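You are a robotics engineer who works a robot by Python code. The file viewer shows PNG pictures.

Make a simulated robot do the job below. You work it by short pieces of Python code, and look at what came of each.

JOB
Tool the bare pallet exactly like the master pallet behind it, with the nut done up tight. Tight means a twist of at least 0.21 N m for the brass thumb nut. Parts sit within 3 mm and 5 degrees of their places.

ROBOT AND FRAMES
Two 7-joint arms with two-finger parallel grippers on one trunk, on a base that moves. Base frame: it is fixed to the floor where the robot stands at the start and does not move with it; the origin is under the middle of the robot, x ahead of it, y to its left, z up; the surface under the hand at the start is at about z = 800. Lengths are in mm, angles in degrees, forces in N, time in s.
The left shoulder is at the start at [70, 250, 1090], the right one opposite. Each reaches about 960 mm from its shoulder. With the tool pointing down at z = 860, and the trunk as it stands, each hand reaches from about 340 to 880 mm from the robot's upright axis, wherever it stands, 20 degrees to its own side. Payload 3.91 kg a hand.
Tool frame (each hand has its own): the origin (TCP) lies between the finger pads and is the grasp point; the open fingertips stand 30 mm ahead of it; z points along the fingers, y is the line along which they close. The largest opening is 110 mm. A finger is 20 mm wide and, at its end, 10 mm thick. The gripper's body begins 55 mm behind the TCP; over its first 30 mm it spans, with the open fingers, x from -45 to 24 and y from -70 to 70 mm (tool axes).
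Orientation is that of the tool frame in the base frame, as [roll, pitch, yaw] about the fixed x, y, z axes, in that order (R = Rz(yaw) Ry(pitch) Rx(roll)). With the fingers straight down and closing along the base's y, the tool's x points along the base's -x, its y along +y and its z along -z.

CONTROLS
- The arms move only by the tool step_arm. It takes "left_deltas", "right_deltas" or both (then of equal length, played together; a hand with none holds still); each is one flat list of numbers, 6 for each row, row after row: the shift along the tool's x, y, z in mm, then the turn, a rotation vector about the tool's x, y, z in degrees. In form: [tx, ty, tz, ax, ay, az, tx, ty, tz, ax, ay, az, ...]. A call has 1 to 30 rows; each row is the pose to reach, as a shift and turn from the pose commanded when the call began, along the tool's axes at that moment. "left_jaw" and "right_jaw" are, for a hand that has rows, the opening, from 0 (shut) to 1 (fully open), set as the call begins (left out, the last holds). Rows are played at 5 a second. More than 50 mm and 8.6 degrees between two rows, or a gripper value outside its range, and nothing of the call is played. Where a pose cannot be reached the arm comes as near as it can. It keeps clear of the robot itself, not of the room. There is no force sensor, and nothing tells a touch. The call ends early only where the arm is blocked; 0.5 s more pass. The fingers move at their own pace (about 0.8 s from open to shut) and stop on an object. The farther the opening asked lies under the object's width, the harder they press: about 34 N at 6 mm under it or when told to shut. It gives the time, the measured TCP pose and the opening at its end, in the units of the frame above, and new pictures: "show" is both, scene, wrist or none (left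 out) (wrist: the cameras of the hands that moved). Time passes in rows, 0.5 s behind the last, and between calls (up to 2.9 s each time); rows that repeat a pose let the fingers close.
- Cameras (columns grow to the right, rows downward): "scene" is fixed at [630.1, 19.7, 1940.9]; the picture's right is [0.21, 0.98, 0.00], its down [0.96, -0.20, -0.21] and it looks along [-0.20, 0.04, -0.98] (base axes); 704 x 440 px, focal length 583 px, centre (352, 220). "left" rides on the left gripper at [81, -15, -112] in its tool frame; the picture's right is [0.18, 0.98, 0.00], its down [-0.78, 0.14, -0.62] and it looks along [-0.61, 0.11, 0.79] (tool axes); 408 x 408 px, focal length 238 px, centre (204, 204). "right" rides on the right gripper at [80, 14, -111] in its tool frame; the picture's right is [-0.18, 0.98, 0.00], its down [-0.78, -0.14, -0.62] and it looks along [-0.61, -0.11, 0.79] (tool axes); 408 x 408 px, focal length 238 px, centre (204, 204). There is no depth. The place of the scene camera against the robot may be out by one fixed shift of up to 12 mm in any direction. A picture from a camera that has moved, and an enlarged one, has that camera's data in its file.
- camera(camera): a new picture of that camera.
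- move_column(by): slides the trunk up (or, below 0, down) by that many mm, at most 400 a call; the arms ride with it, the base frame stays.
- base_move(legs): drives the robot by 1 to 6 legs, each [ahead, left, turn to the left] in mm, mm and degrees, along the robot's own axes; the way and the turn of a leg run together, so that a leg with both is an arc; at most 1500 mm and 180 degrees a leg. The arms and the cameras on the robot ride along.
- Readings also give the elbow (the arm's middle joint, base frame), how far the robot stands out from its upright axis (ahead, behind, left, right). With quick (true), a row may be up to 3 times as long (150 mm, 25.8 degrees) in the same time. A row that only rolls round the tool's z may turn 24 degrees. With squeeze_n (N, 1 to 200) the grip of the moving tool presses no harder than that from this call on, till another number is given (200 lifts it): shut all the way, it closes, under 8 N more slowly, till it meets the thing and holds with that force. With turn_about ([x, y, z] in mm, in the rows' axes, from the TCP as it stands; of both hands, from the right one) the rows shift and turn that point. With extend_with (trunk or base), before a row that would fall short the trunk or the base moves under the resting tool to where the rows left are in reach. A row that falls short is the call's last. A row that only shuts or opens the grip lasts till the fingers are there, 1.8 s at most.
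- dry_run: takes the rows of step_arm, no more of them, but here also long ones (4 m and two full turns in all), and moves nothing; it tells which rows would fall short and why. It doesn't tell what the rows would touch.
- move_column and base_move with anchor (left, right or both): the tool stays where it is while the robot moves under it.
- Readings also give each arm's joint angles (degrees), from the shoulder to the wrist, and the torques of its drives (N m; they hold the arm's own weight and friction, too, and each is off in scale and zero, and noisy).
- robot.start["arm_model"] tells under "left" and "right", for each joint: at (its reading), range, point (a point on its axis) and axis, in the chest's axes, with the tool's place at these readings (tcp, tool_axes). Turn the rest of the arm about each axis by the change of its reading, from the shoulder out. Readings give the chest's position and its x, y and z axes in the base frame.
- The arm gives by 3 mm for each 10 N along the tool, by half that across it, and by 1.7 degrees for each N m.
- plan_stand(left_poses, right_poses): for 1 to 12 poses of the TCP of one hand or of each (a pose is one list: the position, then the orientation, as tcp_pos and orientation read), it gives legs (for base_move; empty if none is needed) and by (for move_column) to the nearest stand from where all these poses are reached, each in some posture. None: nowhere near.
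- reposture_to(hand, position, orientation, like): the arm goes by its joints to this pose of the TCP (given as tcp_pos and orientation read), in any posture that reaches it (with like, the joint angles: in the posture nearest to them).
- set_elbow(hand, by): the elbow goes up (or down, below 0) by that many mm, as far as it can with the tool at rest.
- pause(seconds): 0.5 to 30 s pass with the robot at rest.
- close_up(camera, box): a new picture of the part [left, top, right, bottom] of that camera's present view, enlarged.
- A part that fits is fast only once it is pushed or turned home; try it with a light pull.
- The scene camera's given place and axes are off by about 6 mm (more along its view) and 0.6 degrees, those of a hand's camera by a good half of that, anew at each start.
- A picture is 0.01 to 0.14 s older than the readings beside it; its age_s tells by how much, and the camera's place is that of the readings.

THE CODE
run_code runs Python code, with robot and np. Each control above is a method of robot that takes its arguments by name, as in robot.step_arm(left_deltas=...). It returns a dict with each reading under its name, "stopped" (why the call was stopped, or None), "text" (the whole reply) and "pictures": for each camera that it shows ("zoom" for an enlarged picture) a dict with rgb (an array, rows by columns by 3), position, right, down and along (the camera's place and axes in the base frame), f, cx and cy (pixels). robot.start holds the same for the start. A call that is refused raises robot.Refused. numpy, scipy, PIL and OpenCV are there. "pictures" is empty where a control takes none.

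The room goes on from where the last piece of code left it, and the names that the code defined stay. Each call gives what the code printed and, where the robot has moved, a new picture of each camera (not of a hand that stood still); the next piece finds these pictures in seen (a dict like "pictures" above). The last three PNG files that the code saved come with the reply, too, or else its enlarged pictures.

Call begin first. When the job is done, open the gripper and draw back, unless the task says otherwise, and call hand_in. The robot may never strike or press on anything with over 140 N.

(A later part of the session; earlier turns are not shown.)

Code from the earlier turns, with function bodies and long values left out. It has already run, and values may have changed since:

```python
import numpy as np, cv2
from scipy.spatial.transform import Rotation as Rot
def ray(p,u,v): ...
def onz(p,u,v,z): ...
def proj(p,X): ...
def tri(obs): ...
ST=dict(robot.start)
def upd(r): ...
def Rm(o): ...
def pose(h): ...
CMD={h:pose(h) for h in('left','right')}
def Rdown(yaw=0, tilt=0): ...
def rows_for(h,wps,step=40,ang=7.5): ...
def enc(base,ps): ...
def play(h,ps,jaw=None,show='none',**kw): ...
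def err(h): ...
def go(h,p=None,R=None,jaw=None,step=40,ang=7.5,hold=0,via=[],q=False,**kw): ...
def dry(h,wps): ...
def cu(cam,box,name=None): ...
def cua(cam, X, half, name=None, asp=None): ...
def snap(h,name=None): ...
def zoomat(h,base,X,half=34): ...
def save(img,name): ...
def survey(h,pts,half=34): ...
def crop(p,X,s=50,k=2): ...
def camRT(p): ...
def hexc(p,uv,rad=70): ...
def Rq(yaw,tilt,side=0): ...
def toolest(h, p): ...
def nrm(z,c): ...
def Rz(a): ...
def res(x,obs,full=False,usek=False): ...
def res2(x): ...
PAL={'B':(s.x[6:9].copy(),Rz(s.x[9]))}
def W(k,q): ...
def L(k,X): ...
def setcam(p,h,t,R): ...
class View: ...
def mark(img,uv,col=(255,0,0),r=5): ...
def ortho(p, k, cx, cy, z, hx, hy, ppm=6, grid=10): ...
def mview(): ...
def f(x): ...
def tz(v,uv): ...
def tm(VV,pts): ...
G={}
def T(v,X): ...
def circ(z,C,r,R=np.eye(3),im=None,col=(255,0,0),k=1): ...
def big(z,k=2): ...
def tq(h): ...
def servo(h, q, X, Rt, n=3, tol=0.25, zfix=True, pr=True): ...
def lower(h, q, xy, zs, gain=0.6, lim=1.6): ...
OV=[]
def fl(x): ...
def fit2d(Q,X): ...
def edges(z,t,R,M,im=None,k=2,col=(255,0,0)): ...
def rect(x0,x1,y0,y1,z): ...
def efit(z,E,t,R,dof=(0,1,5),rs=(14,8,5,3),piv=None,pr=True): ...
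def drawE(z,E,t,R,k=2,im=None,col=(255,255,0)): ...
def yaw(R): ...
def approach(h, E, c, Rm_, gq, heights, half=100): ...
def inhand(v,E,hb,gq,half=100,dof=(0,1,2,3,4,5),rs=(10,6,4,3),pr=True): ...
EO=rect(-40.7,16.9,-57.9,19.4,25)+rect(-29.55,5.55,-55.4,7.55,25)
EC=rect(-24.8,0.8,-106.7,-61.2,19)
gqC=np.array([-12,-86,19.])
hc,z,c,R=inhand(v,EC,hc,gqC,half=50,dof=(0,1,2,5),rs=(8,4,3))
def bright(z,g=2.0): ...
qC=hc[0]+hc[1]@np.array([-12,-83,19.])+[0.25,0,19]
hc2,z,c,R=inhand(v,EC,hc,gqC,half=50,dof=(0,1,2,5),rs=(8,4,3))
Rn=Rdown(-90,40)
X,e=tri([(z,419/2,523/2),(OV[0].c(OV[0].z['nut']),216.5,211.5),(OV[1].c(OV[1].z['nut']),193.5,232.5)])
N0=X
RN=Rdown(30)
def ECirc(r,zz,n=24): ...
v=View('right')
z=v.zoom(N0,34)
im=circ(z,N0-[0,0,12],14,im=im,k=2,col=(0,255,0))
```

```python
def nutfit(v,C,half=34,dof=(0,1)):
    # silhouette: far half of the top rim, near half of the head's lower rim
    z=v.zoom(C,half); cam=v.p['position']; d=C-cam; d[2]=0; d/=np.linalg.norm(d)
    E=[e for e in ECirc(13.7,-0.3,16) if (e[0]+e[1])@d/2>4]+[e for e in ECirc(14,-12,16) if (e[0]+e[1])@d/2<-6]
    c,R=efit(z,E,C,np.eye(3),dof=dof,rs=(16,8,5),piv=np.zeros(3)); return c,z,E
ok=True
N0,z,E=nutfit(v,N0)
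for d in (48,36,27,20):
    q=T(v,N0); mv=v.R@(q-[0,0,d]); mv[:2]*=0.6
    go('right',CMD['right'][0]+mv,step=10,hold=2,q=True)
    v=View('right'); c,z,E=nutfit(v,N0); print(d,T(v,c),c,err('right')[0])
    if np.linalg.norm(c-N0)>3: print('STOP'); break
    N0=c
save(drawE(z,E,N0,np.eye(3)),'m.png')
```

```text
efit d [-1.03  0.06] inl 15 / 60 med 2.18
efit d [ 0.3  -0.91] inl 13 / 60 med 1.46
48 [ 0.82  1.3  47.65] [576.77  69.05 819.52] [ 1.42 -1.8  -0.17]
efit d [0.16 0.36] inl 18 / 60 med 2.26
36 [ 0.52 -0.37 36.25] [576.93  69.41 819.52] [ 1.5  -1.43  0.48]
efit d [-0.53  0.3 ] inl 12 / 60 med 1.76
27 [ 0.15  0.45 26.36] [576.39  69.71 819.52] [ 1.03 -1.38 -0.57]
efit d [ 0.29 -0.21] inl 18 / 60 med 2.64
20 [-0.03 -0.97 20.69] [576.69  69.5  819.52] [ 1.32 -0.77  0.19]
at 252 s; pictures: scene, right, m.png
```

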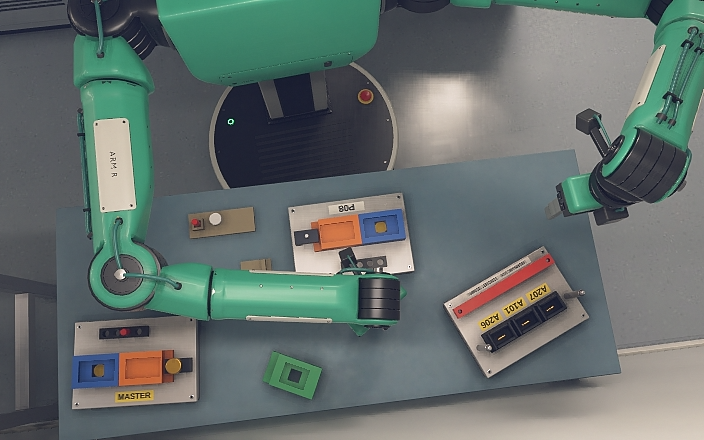

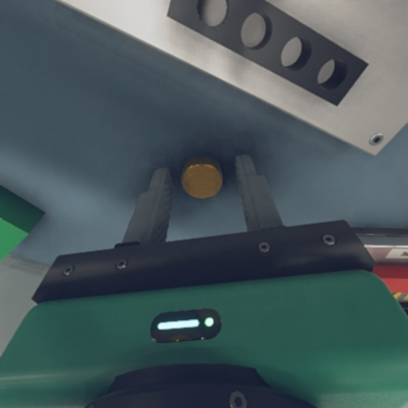

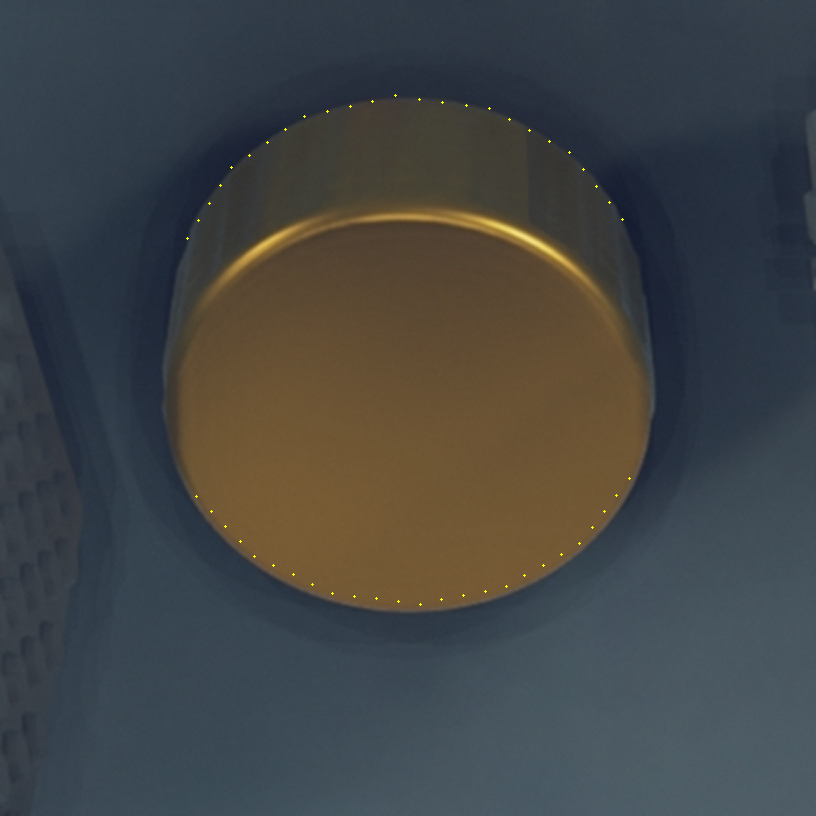

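```python
qn=T(v,N0)
go('right',jaw=0,hold=5,squeeze_n=25)
go('right',CMD['right'][0]+[0,0,15],step=8,q=True)
go('right',CMD['right'][0]+[0,0,85],step=25,hold=2)
v=View('right'); c,z,E=nutfit(v,v.t+v.R@[qn[0],0,qn[2]]); qn=T(v,c); print(qn)
save(drawE(z,E,c,np.eye(3)),'m2.png')
Y0=50
RS=Rdown(Y0); qN=np.array([qn[0]-0.1,qn[1],20.4]); tgN=W('B',[-12.1,-83.05,0])
dry('right',[(tgN+[0,0,110],RS),(tgN+[0,0,60],RS)])
go('right',tgN+[0,0,85]-RS@qN,RS,step=30,hold=2)
v=View('right','B'); print(ST['right_joint angles'])
z=v.zoom(W('B',[-12,-83,25]),40); save(circ(z,W('B',[-12,-83,25]),3,im=big(bright(z,1.5)),k=2),'m.png')
```

```text
right at [576.8  69.7 840.5] err [ 1.82 -1.27  0.39] [ 0.05 -0.09 -0.  ] open 26.8 t 253.8
right at [576.9  70.  940. ] err [ 1.92 -0.97 -0.11] [ 0.05 -0.09 -0.1 ] open 26.8 t 256.0
efit d [-0.4   0.28] inl 19 / 60 med 1.5
[ 0.18  0.44 20.69]
every row is in reach
right at [418.2 -28.2 927.5] err [-0.29 -3.09  0.14] [ 0.01 -0.14  0.1 ] open 26.8 t 258.0
lock 3 d [ 0.39  0.27 -0.15 -0.01 -0.03  0.01] res 0.23935275897019892 tcp-cmd [ 1.42 -1.84 -0.45]
[93.3, 24.6, -91.1, 121.8, -87.7, 88.6, -132.8]
at 258 s; pictures: scene, right, m2.png, m.png
```

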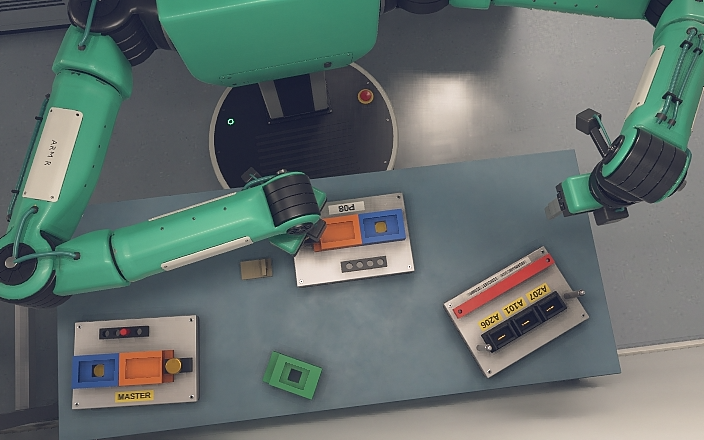

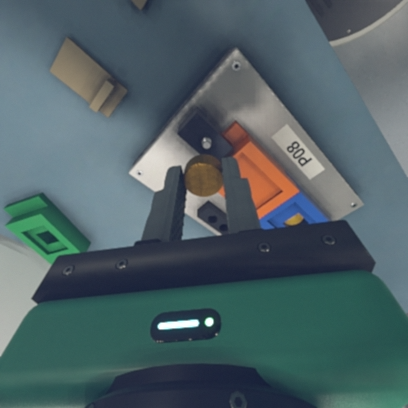

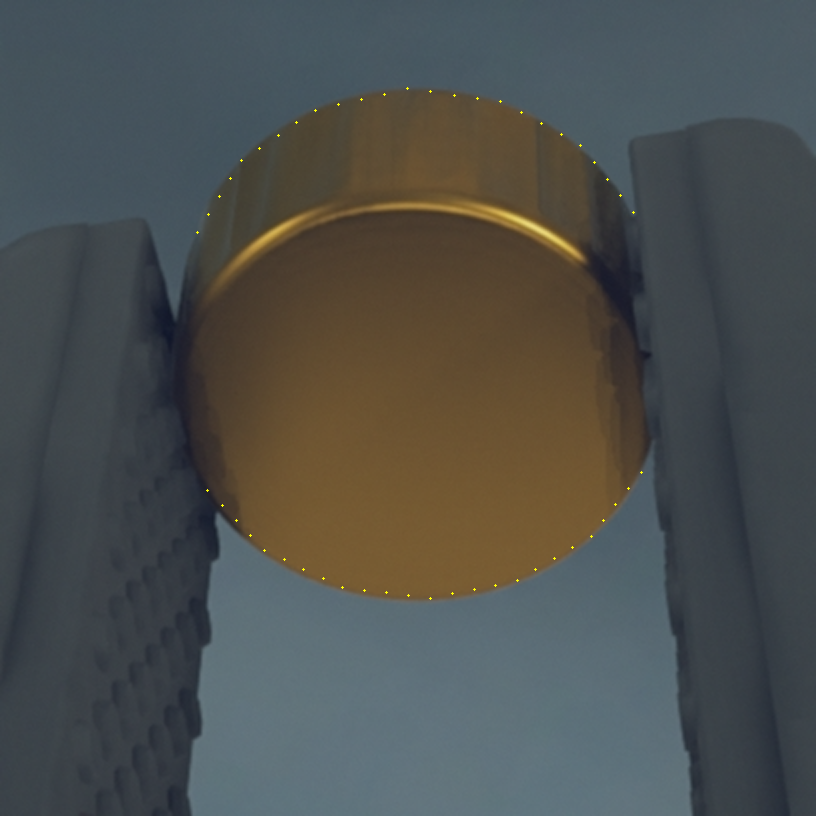

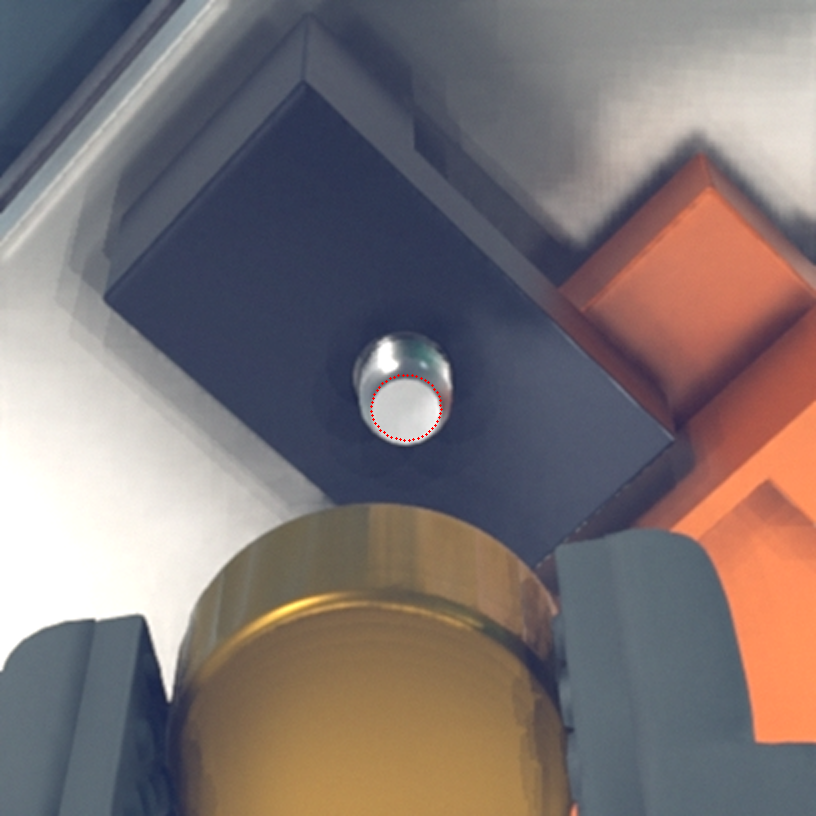

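```python
go('right',CMD['right'][0]+(tgN+[0,0,53]-v.t-v.R@qN),RS,step=12,hold=2)
v=lower('right',qN,(-12,-83),[51,49,47.5,46,44.5,43,41.5,40,38.5],gain=0.4,lim=1.7)
c,z,E=nutfit(v,v.t+v.R@qn); print(T(v,c)); save(drawE(z,E,c,np.eye(3)),'m.png')
```

```text
right at [417.  -25.3 895.6] err [-0.01 -2.02 -0.21] [ 0.09 -0.21  0.1 ] open 26.8 t 259.1
 want 51 at [-12.45 -82.42  51.22] n 3 rot [ 0.07 -0.23  0.  ] tq [22.9   2.61  9.27 -0.03 -0.61  0.24  0.55] 26.8
 want 49 at [-11.9  -82.38  49.3 ] n 3 rot [ 0.09 -0.2   0.01] tq [22.64  3.04  9.03  0.02 -0.5   0.28  0.63] 26.8
 want 47.5 at [-12.25 -82.33  47.35] n 3 rot [ 0.07 -0.19  0.  ] tq [23.34  1.91  9.95 -0.05 -0.46  0.17  0.68] 26.8
 want 46 at [-12.63 -83.01  46.27] n 3 rot [ 0.06 -0.24 -0.  ] tq [22.66  2.38 10.18  0.45 -0.36  0.14  0.64] 26.8
 want 44.5 at [-12.33 -83.1   44.79] n 3 rot [-0.04 -0.18  0.01] tq [23.79  4.17  8.93 -1.2  -1.01  0.17  0.6 ] 26.8
 want 43 at [-12.32 -83.11  44.79] n 3 rot [-0.01 -0.18  0.01] tq [21.31  5.1   8.7  -1.4  -1.25  0.    0.58] 26.8
contact
efit d [-0.12 -0.29] inl 18 / 60 med 2.1
[ 0.48  0.34 20.69]
at 264 s; pictures: scene, right, m.png
```

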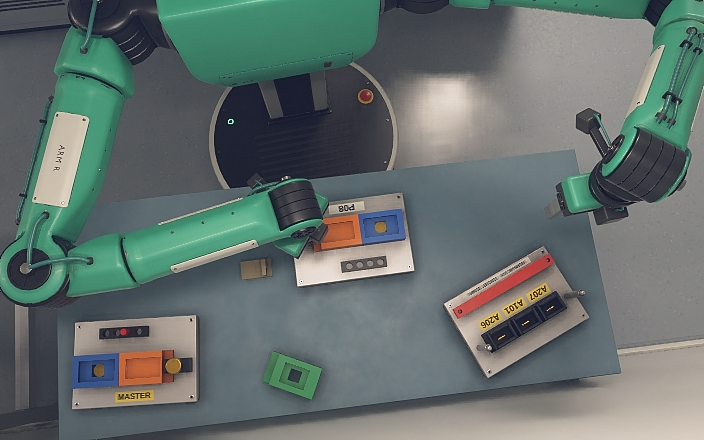

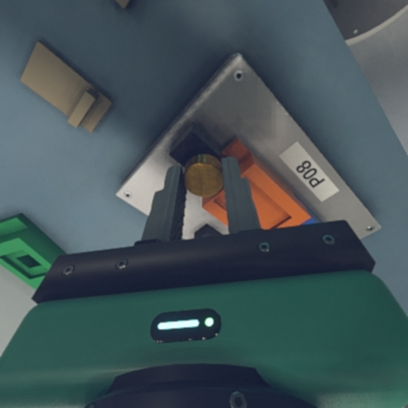

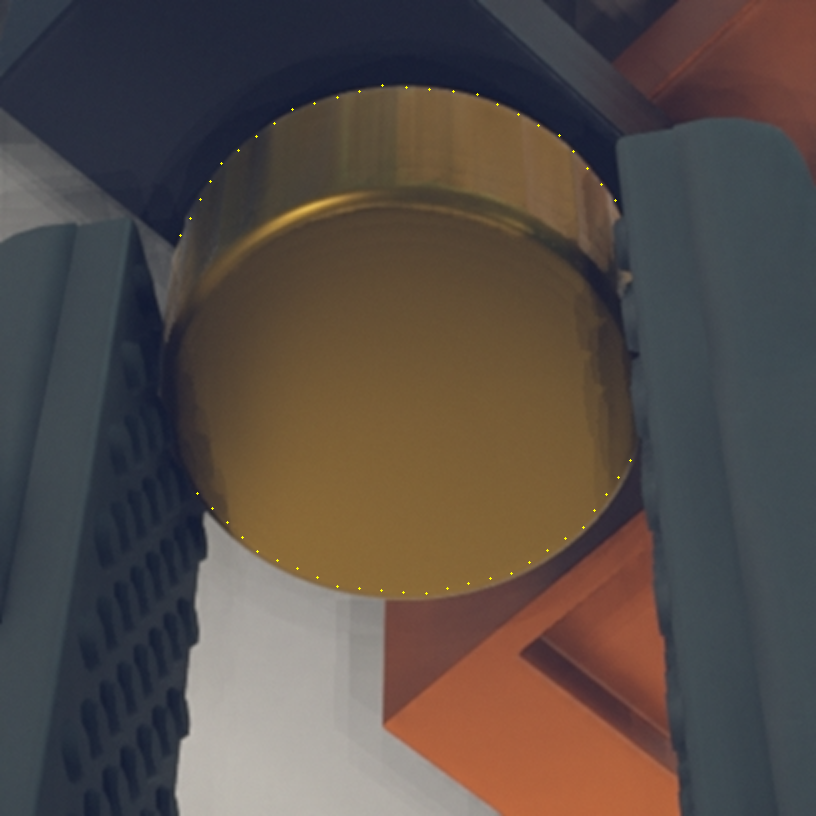

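```python
YAW=Y0; LOG=[]
def nutstate(tag=''):
    v=View('right','B',pr=False); a=L('B',v.t+v.R@qN); ac=L('B',CMD['right'][0]+CMD['right'][1]@qN)
    rot=Rot.from_matrix(v.R@CMD['right'][1].T).as_rotvec(degrees=True)
    print(tag,'yaw',YAW,'at',a,'cmd',ac,'n',len(v.ob),'rot',rot,'tq',tq('right')[[0,2,4,5,6]],'j7',ST['right_joint angles'][6],'op',ST['right_opening'])
    LOG.append((YAW,a,ac,rot,tq('right'))); return v,a,ac
def turn(d,dz=0,dxy=(0,0),ang=8,hold=2,**kw):
    global YAW
    YAW+=d
    return go('right',CMD['right'][0]+PAL['B'][1]@np.array([dxy[0],dxy[1],dz]),Rdown(YAW),ang=ang,hold=hold,q=True,**kw)
v,a,ac=nutstate()
for i in range(4):
    turn(-30); v,a,ac=nutstate()
    if abs(tq('right')[6]-0.62)>0.35: break
c,z,E=nutfit(v,v.t+v.R@qn); print(T(v,c)); save(drawE(z,E,c,np.eye(3)),'m.png')
```

```text
yaw 50 at [-12.32 -83.11  44.79] cmd [-12.6  -82.25  43.62] n 3 rot [-0.01 -0.18  0.01] tq [21.31  8.7  -1.25  0.    0.58] j7 -132.4 op 26.8
 yaw 20 at [-12.18 -83.12  44.38] cmd [-12.45 -82.08  43.62] n 1 rot [-0.12 -0.03  0.14] tq [21.61  9.1  -1.21  0.27  0.53] j7 -102.8 op 26.8
 yaw -10 at [-12.22 -82.68  44.65] cmd [-12.23 -82.    43.62] n 2 rot [0.01 0.13 0.16] tq [22.05  9.49 -1.21  0.15  0.57] j7 -72.7 op 26.8
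 yaw -40 at [-11.95 -82.93  43.97] cmd [-12.   -82.05  43.62] n 1 rot [ 0.07  0.11 -0.17] tq [22.25  9.28 -1.09  0.48  0.78] j7 -42.5 op 26.8
 yaw -70 at [-11.78 -82.77  44.33] cmd [-11.83 -82.2   43.62] n 2 rot [0.26 0.1  0.01] tq [22.09  9.51 -0.96  0.63  0.6 ] j7 -12.7 op 26.8
efit d [-0.18  0.25] inl 21 / 58 med 1.16
[ 0.48  0.35 20.69]
at 269 s; pictures: scene, right, m.png
```

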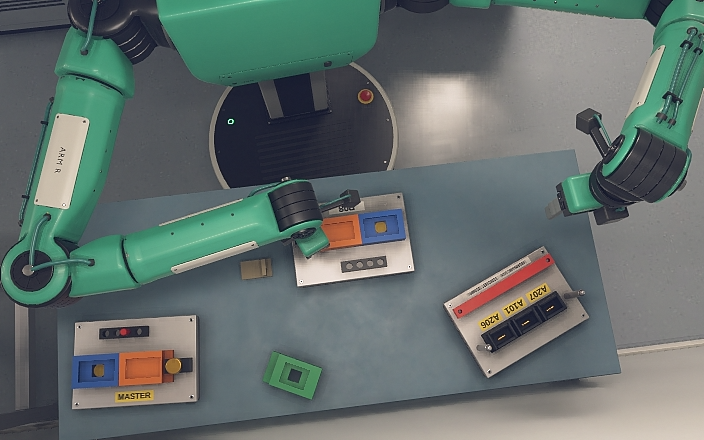

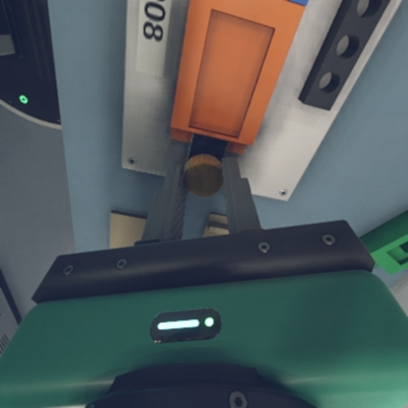

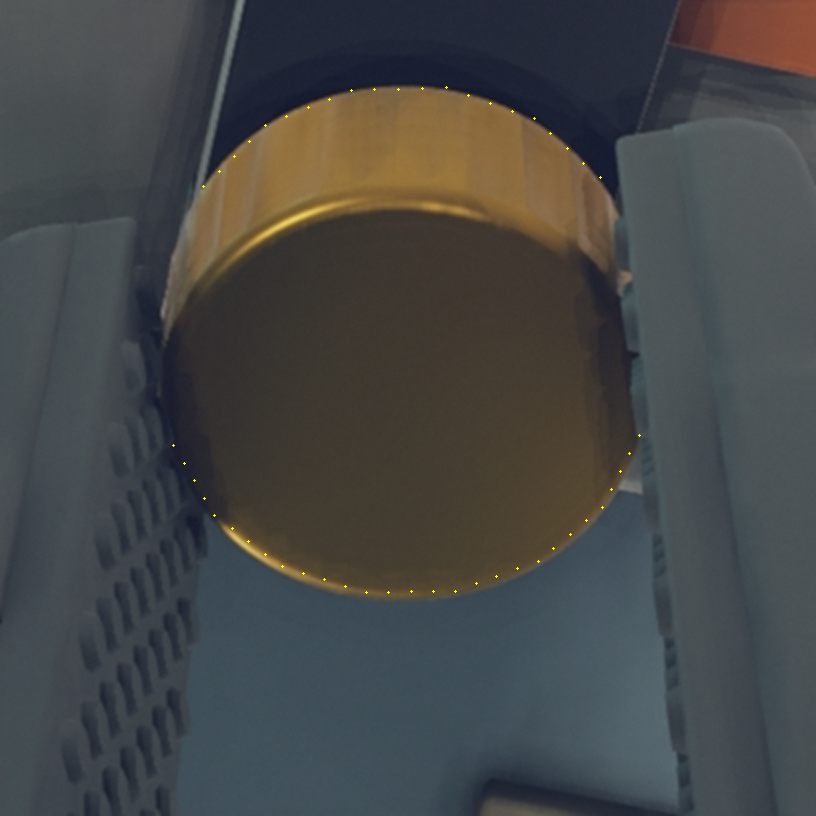

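```python
for i in range(4):
    turn(-45,dz=-0.3); v,a,ac=nutstate()
    if abs(tq('right')[6]-0.62)>0.35: break
c,z,E=nutfit(v,v.t+v.R@qn); print(T(v,c)); save(drawE(z,E,c,np.eye(3)),'m.png')
```

```text
yaw -115 at [-11.51 -83.27  43.57] cmd [-11.76 -82.53  43.32] n 1 rot [ 0.22 -0.02  0.15] tq [21.11  9.67 -0.57  0.11  0.68] j7 32.2 op 26.8
 yaw -160 at [-11.51 -83.12  44.2 ] cmd [-11.95 -82.82  43.02] n 1 rot [0.08 0.08 0.17] tq [22.33  9.33 -1.07  0.25  0.54] j7 77.0 op 26.8
 yaw -205 at [-12.07 -83.31  43.65] cmd [-12.28 -82.89  42.72] n 1 rot [0.05 0.15 0.12] tq [21.76  9.06 -1.11  0.29  0.65] j7 121.7 op 26.8
 yaw -250 at [-12.12 -83.24  43.6 ] cmd [-12.57 -82.7   42.42] n 2 rot [-0.08  0.07 -0.11] tq [22.36 10.58 -1.11  0.24  0.68] j7 166.9 op 26.8
efit d [ 0.54 -0.04] inl 19 / 60 med 1.48
[ 0.4  -0.06 20.69]
at 276 s; pictures: scene, right, m.png
```

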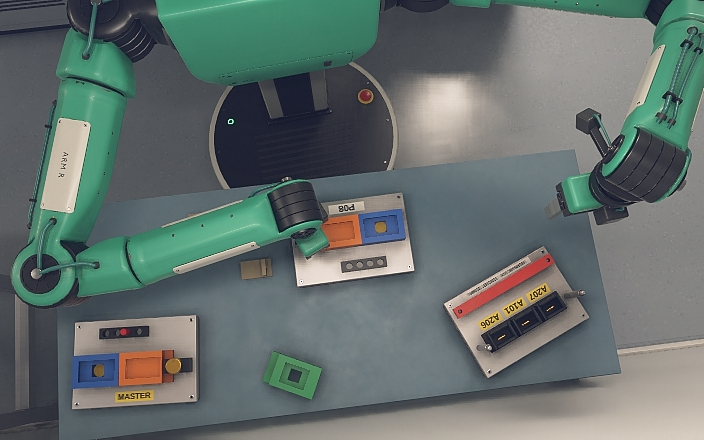

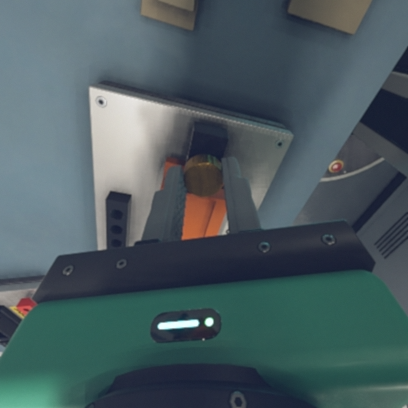

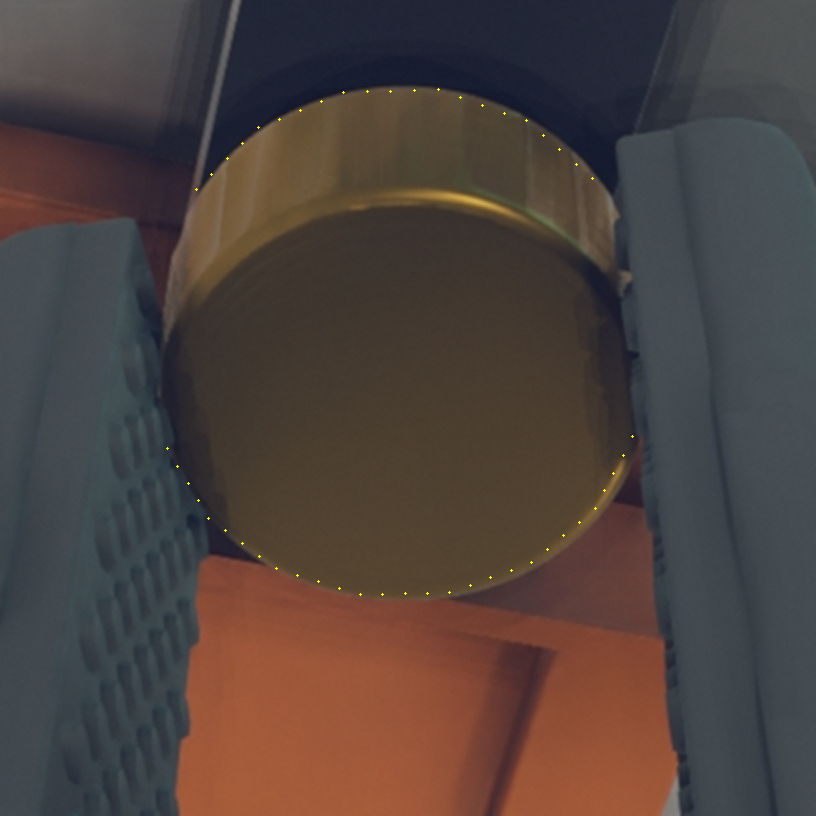

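```python
turn(0,dz=2); v,a,ac=nutstate()
turn(0,dz=1.5); v,a,ac=nutstate()
c,z,E=nutfit(v,v.t+v.R@qn); print(T(v,c))
turn(0,dz=-2.4); v,a,ac=nutstate()
```

```text
yaw -250 at [-12.13 -83.25  43.6 ] cmd [-12.57 -82.7   44.42] n 2 rot [-0.08  0.07 -0.12] tq [22.83 10.08 -1.04  0.41  0.67] j7 167.0 op 26.8
 yaw -250 at [-12.13 -83.25  43.61] cmd [-12.57 -82.7   45.92] n 2 rot [-0.08  0.08 -0.12] tq [25.14 11.32 -0.94  0.43  0.61] j7 167.0 op 26.8
efit d [ 0.54 -0.04] inl 19 / 60 med 1.46
[ 0.4  -0.06 20.69]
 yaw -250 at [-12.14 -83.26  43.6 ] cmd [-12.57 -82.7   43.52] n 2 rot [-0.08  0.08 -0.12] tq [23.29  9.28 -0.98  0.46  0.64] j7 167.0 op 26.8
at 278 s; pictures: scene, 859_zoom.png, 862_zoom.png, 863_zoom.png
```

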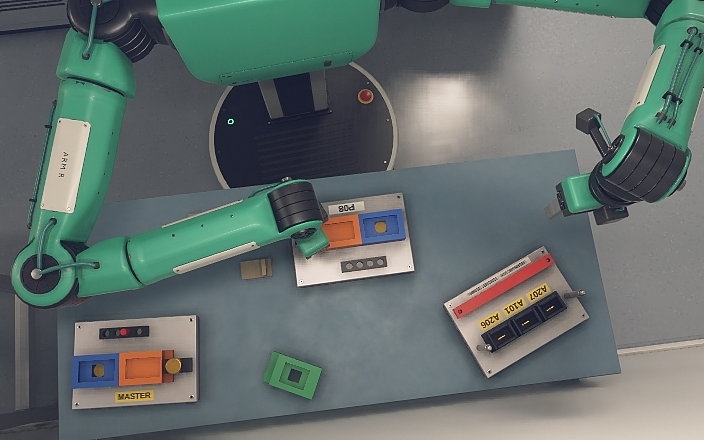

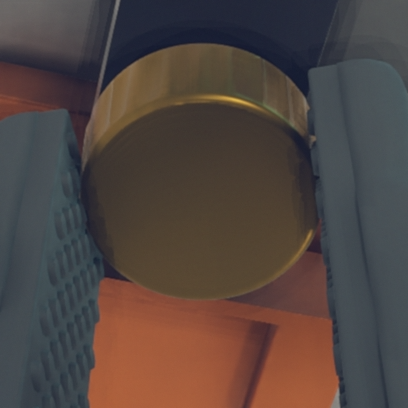

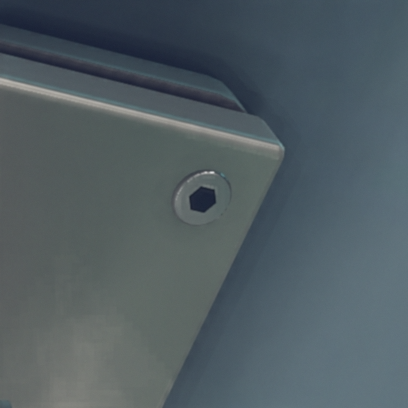

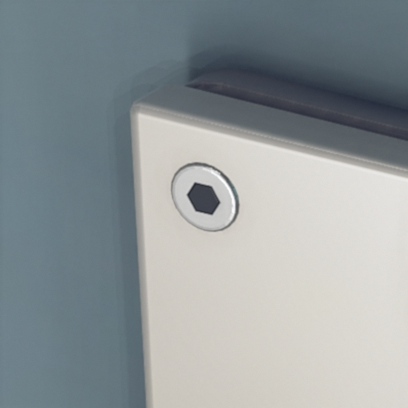

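```python
def rewind(to=50):
    go('right',jaw=40/110,hold=2,q=True)
    while YAW<to-1e-6: turn(min(150,to-YAW),ang=19,hold=0)
    turn(0,hold=2)
    v=View('right','B',pr=False); a=L('B',v.t+v.R@qN)
    c,z,E=nutfit(v,v.t+v.R@qn); print('open: hand at',a,'nut in tool',T(v,c)); return v,T(v,c)
def stroke(step=60,pitch=1.45,end=-250):
    go('right',jaw=0,hold=4,q=True); v,a,ac=nutstate('grip')
    while YAW>end+1e-6:
        d=min(step,YAW-end); turn(-d,dz=-pitch*d/360); v,a,ac=nutstate()
        if abs(tq('right')[6]-0.62)>0.22 or LOG[-1][3][2]>0.6: print('resistance'); return False
    return True
for k in range(2):
    v,q=rewind()
    if np.hypot(*q[:2])>3: print('off'); break
    if not stroke(): break
v=View('right','B',pr=False); c,z,E=nutfit(v,v.t+v.R@qn); print(T(v,c)); save(drawE(z,E,c,np.eye(3)),'m.png')
```

```text
efit d [-1.32 -0.68] inl 15 / 60 med 2.09
open: hand at [-11.11 -82.63  43.75] nut in tool [ 1.55  1.   20.69]
grip yaw 50 at [-11.77 -82.37  43.93] cmd [-12.6  -82.25  43.52] n 3 rot [ 0.01 -0.02 -0.06] tq [21.78  8.87 -0.64  0.9   0.58] j7 -132.5 op 27.1
 yaw -10 at [-11.31 -82.76  43.76] cmd [-12.23 -82.    43.28] n 2 rot [ 0.02  0.11 -0.08] tq [22.31  8.65 -1.01  0.09  0.64] j7 -72.8 op 27.1
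 yaw -70 at [-11.5  -83.62  43.37] cmd [-11.83 -82.2   43.03] n 2 rot [ 0.07  0.09 -0.18] tq [23.13  8.63 -1.24  0.08  0.64] j7 -12.6 op 27.1
 yaw -130 at [-12.14 -83.35  43.95] cmd [-11.79 -82.65  42.79] n 1 rot [ 0.09  0.18 -0.12] tq [21.67  8.85 -1.14  0.34  0.75] j7 47.3 op 27.1
 yaw -190 at [-12.65 -83.26  43.3 ] cmd [-12.16 -82.9   42.55] n 1 rot [ 0.06 -0.07 -0.03] tq [22.42  8.04 -1.15  0.23  0.6 ] j7 107.1 op 27.1
 yaw -250 at [-12.47 -82.6   42.7 ] cmd [-12.57 -82.7   42.31] n 2 rot [ 0.29 -0.04  0.06] tq [22.    8.71 -0.81  0.94  0.66] j7 166.6 op 27.1
efit d [-0.47 -0.48] inl 16 / 60 med 2.33
open: hand at [-11.92 -82.85  42.62] nut in tool [ 0.84  0.49 20.69]
grip yaw 50 at [-12.12 -82.75  42.87] cmd [-12.6  -82.25  42.31] n 3 rot [ 0.1  -0.12 -0.11] tq [22.7   8.67 -1.12  0.21  0.68] j7 -132.5 op 27.2
 yaw -10 at [-11.78 -82.73  42.82] cmd [-12.23 -82.    42.07] n 2 rot [ 0.02  0.21 -0.16] tq [21.95  8.64 -0.78  0.66  0.67] j7 -72.7 op 27.2
 yaw -70 at [-11.48 -83.07  42.59] cmd [-11.83 -82.2   41.83] n 2 rot [ 0.1   0.13 -0.01] tq [20.68  9.83 -1.19  0.4   0.78] j7 -12.9 op 27.2
 yaw -130 at [-11.96 -83.19  42.77] cmd [-11.79 -82.65  41.58] n 1 rot [ 0.14  0.01 -0.08] tq [21.38 10.29 -1.23  0.32  0.65] j7 47.2 op 27.2
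 yaw -190 at [-11.43 -84.2   42.77] cmd [-12.16 -82.9   41.34] n 1 rot [ 0.02 -0.07 -0.12] tq [22.29  9.53 -1.38  0.28  0.76] j7 107.1 op 27.2
 yaw -250 at [-12.32 -82.95  41.66] cmd [-12.57 -82.7   41.1 ] n 2 rot [ 0.03  0.04 -0.13] tq [21.95  9.6  -1.26  0.12  0.58] j7 166.8 op 27.2
efit d [ 0.71 -0.31] inl 17 / 60 med 2.24
[ 0.72 -0.12 20.69]
at 314 s; pictures: scene, m.png
```

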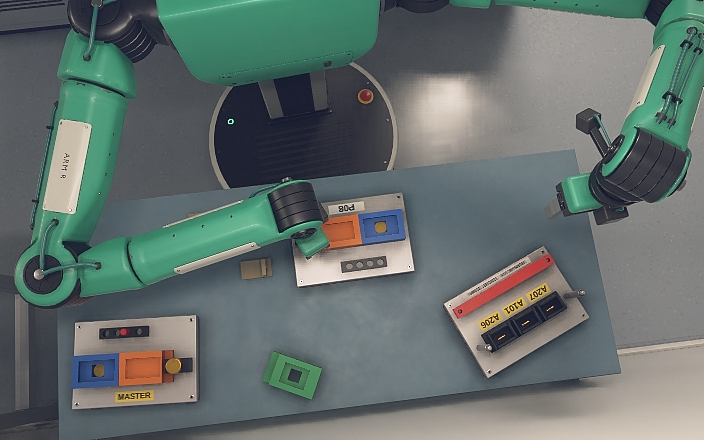

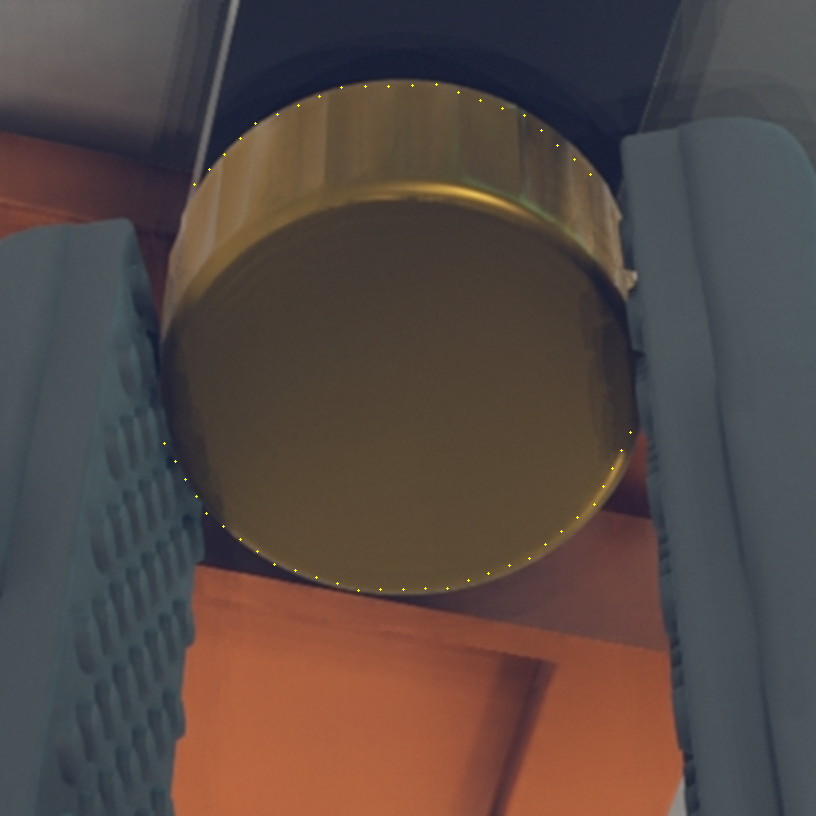

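```python
for st in (50,25):
    v,q=rewind()
    if np.hypot(*q[:2])>3: print('off'); break
    if not stroke(step=st): break
v=View('right','B',pr=False); c,z,E=nutfit(v,v.t+v.R@qn); print(T(v,c)); save(drawE(z,E,c,np.eye(3)),'m.png')
```

```text
efit d [-1.  -0.4] inl 21 / 60 med 2.5
open: hand at [-11.25 -82.77  41.14] nut in tool [ 1.13  0.95 20.69]
grip yaw 50 at [-11.95 -82.57  41.66] cmd [-12.6  -82.25  41.1 ] n 3 rot [-0.12  0.15 -0.08] tq [22.06  9.99 -0.9   0.36  0.54] j7 -132.6 op 27.0
 yaw 0 at [-11.65 -82.62  41.62] cmd [-12.31 -82.02  40.9 ] n 2 rot [-0.1  -0.01 -0.02] tq [22.59 10.72 -0.33 -0.01  0.6 ] j7 -82.5 op 27.0
 yaw -50 at [-11.43 -83.02  41.4 ] cmd [-11.93 -82.09  40.7 ] n 2 rot [-0.02  0.23  0.01] tq [23.16  9.49 -1.31 -0.25  0.63] j7 -32.9 op 27.0
 yaw -100 at [-11.78 -83.44  41.1 ] cmd [-11.75 -82.42  40.5 ] n 2 rot [-0.05  0.12 -0.21] tq [23.32 10.47 -1.22  0.17  0.6 ] j7 17.4 op 27.0
 yaw -150 at [-12.13 -83.47  40.88] cmd [-11.89 -82.77  40.3 ] n 2 rot [ 0.   -0.05 -0.16] tq [21.14  9.44 -0.43  0.05  0.74] j7 67.4 op 27.0
 yaw -200 at [-12.5  -82.85  40.58] cmd [-12.24 -82.89  40.09] n 1 rot [-0.06 -0.01 -0.26] tq [19.79  9.03 -0.5   0.    0.65] j7 117.3 op 27.0
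 yaw -250 at [-12.37 -82.77  40.57] cmd [-12.57 -82.7   39.89] n 2 rot [0.13 0.15 0.15] tq [22.43  9.44 -0.87  0.32  0.74] j7 166.5 op 27.0
efit d [-0.96 -0.17] inl 19 / 60 med 2.33
open: hand at [-11.35 -83.05  40.3 ] nut in tool [ 0.93  1.06 20.69]
grip yaw 50 at [-12.01 -82.68  40.61] cmd [-12.6  -82.25  39.89] n 3 rot [ 0.1  -0.07 -0.05] tq [21.84  9.95 -1.22  0.34  0.81] j7 -132.5 op 27.2
 yaw 25 at [-11.87 -82.49  40.11] cmd [-12.48 -82.1   39.79] n 1 rot [-0.12  0.11 -0.08] tq [22.47  9.23 -0.95  0.14  0.51] j7 -107.6 op 27.2
 yaw 0 at [-11.89 -82.68  40.65] cmd [-12.31 -82.02  39.69] n 2 rot [-0.05  0.2   0.08] tq [22.31  9.28 -0.55  0.11  0.61] j7 -82.8 op 27.2
 yaw -25 at [-11.59 -83.14  39.45] cmd [-12.11 -82.01  39.59] n 1 rot [-0.07 -0.18 -0.03] tq [21.9   8.29 -0.29  0.06  0.54] j7 -57.6 op 27.2
 yaw -50 at [-11.53 -82.94  40.32] cmd [-11.93 -82.09  39.49] n 2 rot [ 0.02 -0.08  0.06] tq [21.83  8.42 -0.24  0.04  0.67] j7 -32.6 op 27.2
 yaw -75 at [-11.69 -83.18  40.05] cmd [-11.81 -82.23  39.39] n 2 rot [-0.12 -0.15  0.16] tq [21.12  9.   -0.25  0.03  0.67] j7 -8.0 op 27.2
 yaw -100 at [-11.74 -83.25  39.97] cmd [-11.75 -82.42  39.29] n 2 rot [-0.01 -0.11  0.11] tq [22.39  8.92 -0.31 -0.44  0.7 ] j7 17.2 op 27.2
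 yaw -125 at [-11.86 -83.43  39.76] cmd [-11.78 -82.61  39.19] n 1 rot [-0.13  0.09 -0.24] tq [22.67 11.32 -0.93 -0.49  0.69] j7 42.3 op 27.2
 yaw -150 at [-12.02 -83.33  39.82] cmd [-11.89 -82.77  39.09] n 2 rot [-0.02  0.04  0.07] tq [22.3   9.78 -1.1   0.03  0.54] j7 66.8 op 27.2
 yaw -175 at [-11.9  -82.89  39.61] cmd [-12.05 -82.87  38.99] n 1 rot [ 0.01  0.05 -0.07] tq [22.07 11.5  -0.99  0.19  0.62] j7 91.9 op 27.2
 yaw -200 at [-11.98 -82.87  39.95] cmd [-12.24 -82.89  38.89] n 1 rot [ 0.03  0.02 -0.03] tq [21.67  8.49 -0.99  0.32  0.81] j7 116.5 op 27.2
 yaw -225 at [-12.27 -83.14  39.6 ] cmd [-12.43 -82.83  38.78] n 3 rot [ 0.15 -0.06  0.19] tq [21.64  8.41 -0.9   0.75  0.87] j7 141.1 op 27.2
resistance
efit d [ 0.59 -0.25] inl 20 / 60 med 1.26
[ 0.78  0.21 20.69]
at 355 s; pictures: scene, right, m.png
```

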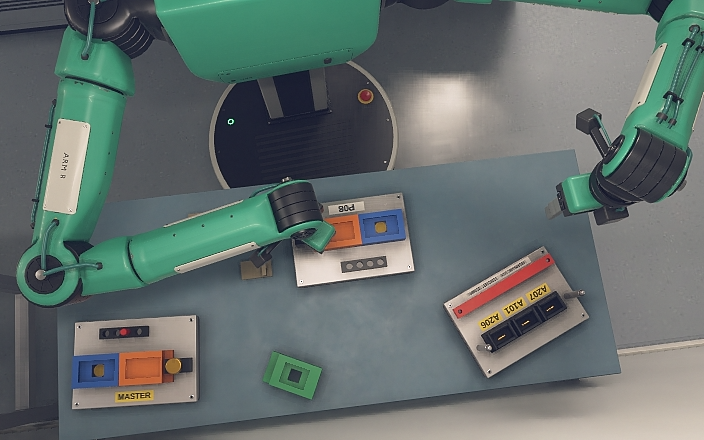

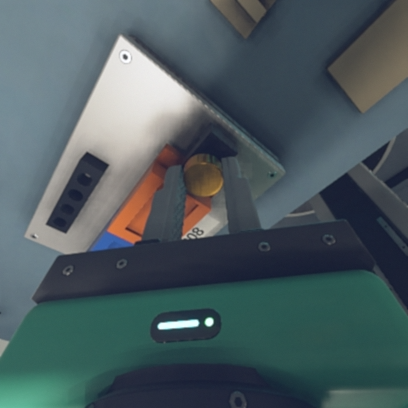

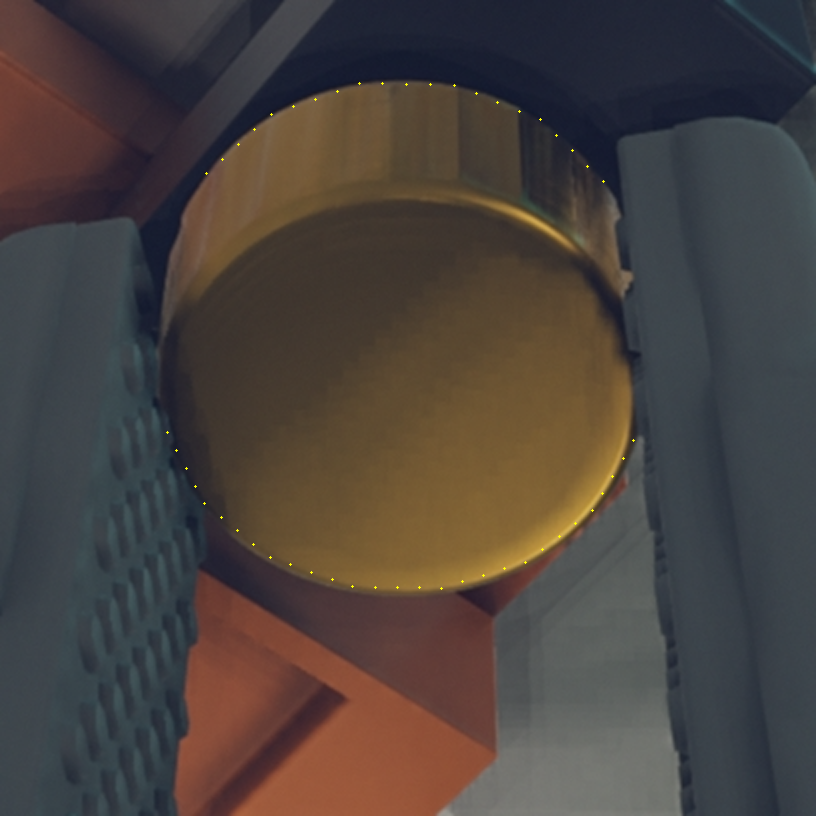

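```python
def tavg(n=8):
    t=[]
    for i in range(n): upd(robot.pause(seconds=0.5)); t.append(tq('right')[6])
    return np.round(np.mean(t),3),np.round(np.std(t),3)
print('held',tavg())
go('right',jaw=40/110,hold=2,q=True); print('open',tavg())
v,q=rewind(20); print('open, wound back',tavg())
turn(-5); print('open, after a free turn',tavg())
go('right',jaw=0,hold=4,q=True); v,a,ac=nutstate('grip'); print('gripped',tavg())
for i in range(4):
    turn(-8); v,a,ac=nutstate(); t=tavg(5); print(t)
    if t[0]>0.95: break
```

```text
held (np.float64(0.661), np.float64(0.123))
open (np.float64(0.619), np.float64(0.037))
efit d [-0.3  -0.03] inl 18 / 60 med 2.04
open: hand at [-11.52 -82.67  39.07] nut in tool [ 0.47  0.52 20.69]
open, wound back (np.float64(0.59), np.float64(0.055))
open, after a free turn (np.float64(0.64), np.float64(0.046))
grip yaw 15 at [-12.39 -82.8   39.06] cmd [-12.41 -82.06  38.78] n 1 rot [ 0.13 -0.18  0.05] tq [22.59 10.73 -0.23  0.04  0.62] j7 -97.3 op 26.8
gripped (np.float64(0.588), np.float64(0.094))
 yaw 7 at [-12.3  -82.9   39.09] cmd [-12.36 -82.03  38.78] n 2 rot [ 0.07 -0.06  0.38] tq [23.6  10.7  -0.92  0.24  0.94] j7 -89.8 op 26.8
(np.float64(0.67), np.float64(0.129))
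 yaw -1 at [-12.6  -82.77  39.59] cmd [-12.3  -82.01  38.78] n 2 rot [0.05 0.22 0.61] tq [22.95 10.2  -1.11  0.2   0.76] j7 -82.2 op 26.8
(np.float64(0.668), np.float64(0.08))
 yaw -9 at [-12.03 -82.7   39.2 ] cmd [-12.24 -82.    38.78] n 2 rot [-0.06  0.25  0.2 ] tq [23.85 10.23 -0.8   0.2   0.88] j7 -73.9 op 26.8
(np.float64(0.634), np.float64(0.098))
 yaw -17 at [-11.1  -82.92  39.12] cmd [-12.17 -82.    38.78] n 2 rot [ 0.11 -0.12  0.26] tq [22.8   9.83 -0.31  0.11  0.93] j7 -65.9 op 26.8
(np.float64(0.724), np.float64(0.065))
at 396 s; pictures: scene, right, 1121_zoom.png, 1129_zoom.png, 1130_zoom.png
```

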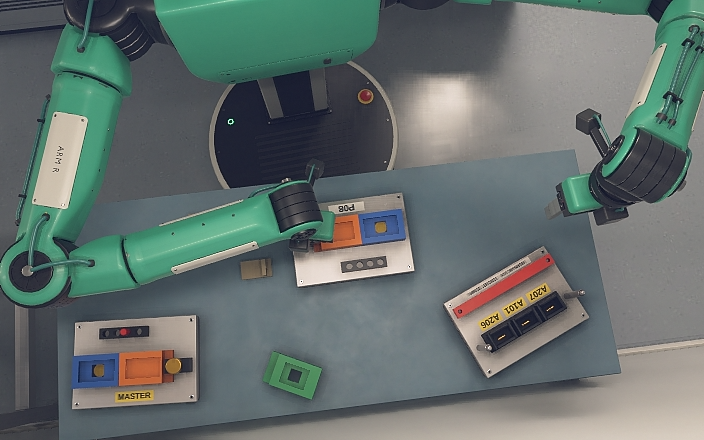

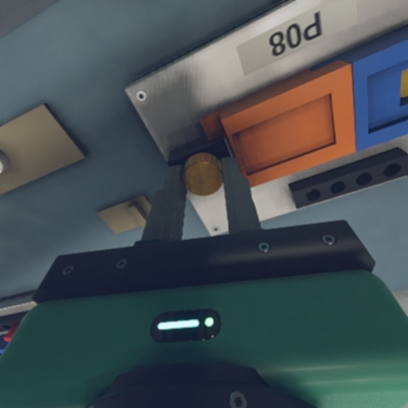

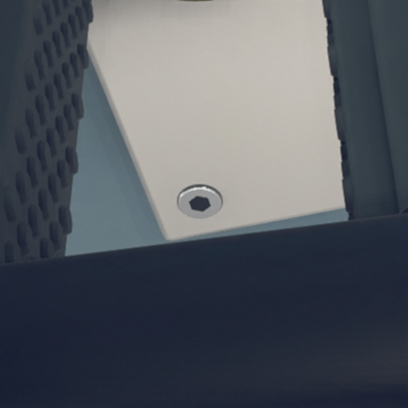

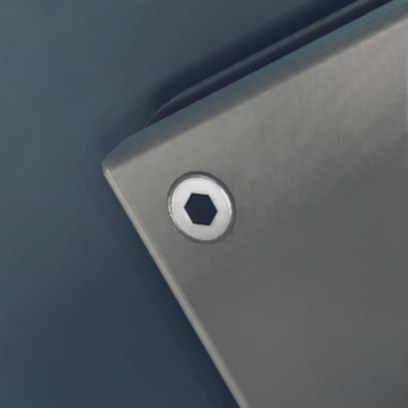

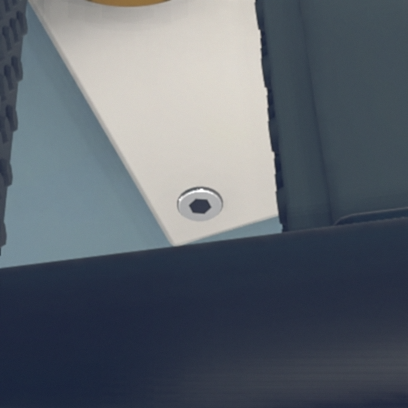

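```python
def facets():
    v=View('right'); z=v.zoom(v.t+v.R@(qn+[5,0,4]),34); return z,v
def unwrap(z,v,C,z0=-11,z1=-1.5):
    # side of the head, unrolled over the world angle; facing the camera
    cam=v.p['position']-C; a0=np.arctan2(cam[1],cam[0]); A=a0+np.radians(np.linspace(-70,70,840)); Z=np.linspace(z0,z1,70)
    P=C+np.stack([14*np.cos(A)[None]+0*Z[:,None],14*np.sin(A)[None]+0*Z[:,None],Z[:,None]+0*A[None]],-1)
    uv=(proj(z,P)-.5).astype(np.float32); im=cv2.remap(z['rgb'],uv[...,0],uv[...,1],cv2.INTER_CUBIC).astype(float)
    return np.clip((im-im.min())/(np.percentile(im,99)-im.min())*255,0,255).astype(np.uint8)
def fstrip():
    z,v=facets(); return unwrap(z,v,v.t+v.R@np.array([0.6,0.3,20.69]))
strips=[fstrip()]
for i in range(5):
    turn(-4,hold=0); print(YAW,'tq',tq('right')[6],'lag',err('right')[1][2],ST['right_opening']); strips.append(fstrip())
save(np.vstack(strips),'m.png')
```

```text
-21 tq 0.73 lag 0.1999999999999938 26.9
-25 tq 0.84 lag 0.40017402522894885 26.7
-29 tq 0.88 lag 0.49999949230290025 27.2
-33 tq 0.74 lag 0.7000869110739792 27.1
-37 tq 0.96 lag 0.6998245786033911 27.2
at 399 s; pictures: scene, right, m.png
```

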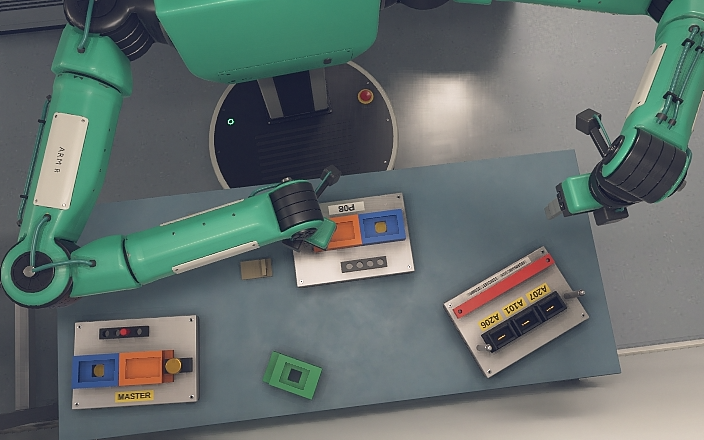

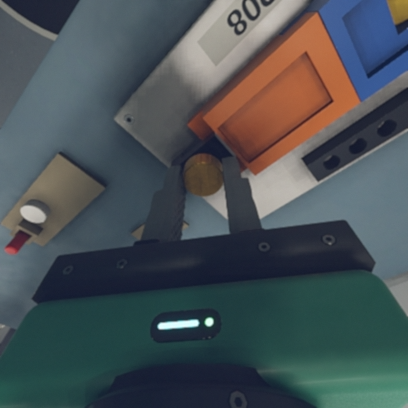

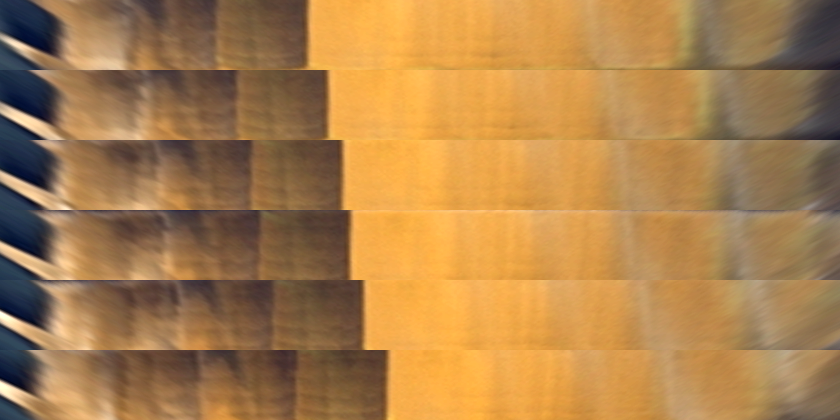

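```python
go('right',jaw=38/110,hold=2,q=True)
turn(40,ang=15)
base=tavg(6); v,a,ac=nutstate('open'); print(base)
go('right',jaw=0,hold=5,q=True,squeeze_n=200); v,a,ac=nutstate('grip')
strips=[fstrip()]
for i in range(8):
    turn(-4,hold=0); print(YAW,'tq',tq('right')[6],'lag',np.round(err('right')[1][2],2),ST['right_opening']); strips.append(fstrip())
    if tq('right')[6]>1.3: break
save(np.vstack(strips),'m.png')
v=View('right','B')
```

```text
open yaw 3 at [-11.55 -82.92  39.13] cmd [-12.33 -82.02  38.78] n 3 rot [ 0.01 -0.28 -0.19] tq [21.79  9.58 -0.45  0.15  0.73] j7 -85.3 op 38.2
(np.float64(0.638), np.float64(0.09))
grip yaw 3 at [-11.78 -82.73  39.27] cmd [-12.33 -82.02  38.78] n 3 rot [-0.01 -0.2  -0.19] tq [22.49  9.67 -0.52  0.2   0.58] j7 -85.3 op 27.1
-1 tq 0.67 lag 0.7 27.2
-5 tq 0.7 lag 0.4 26.9
-9 tq 0.8 lag 0.2 26.7
-13 tq 0.83 lag 0.3 26.6
-17 tq 0.98 lag 0.7 26.6
-21 tq 0.95 lag 0.4 26.6
-25 tq 0.95 lag 0.8 26.6
-29 tq 0.97 lag 0.5 26.6
lock 1 d [-1.12 -0.18  0.02 -0.    0.01 -0.  ] res 0.03937272435501882 tcp-cmd [ 0.96 -2.25 -0.64]
at 409 s; pictures: scene, right, m.png
```

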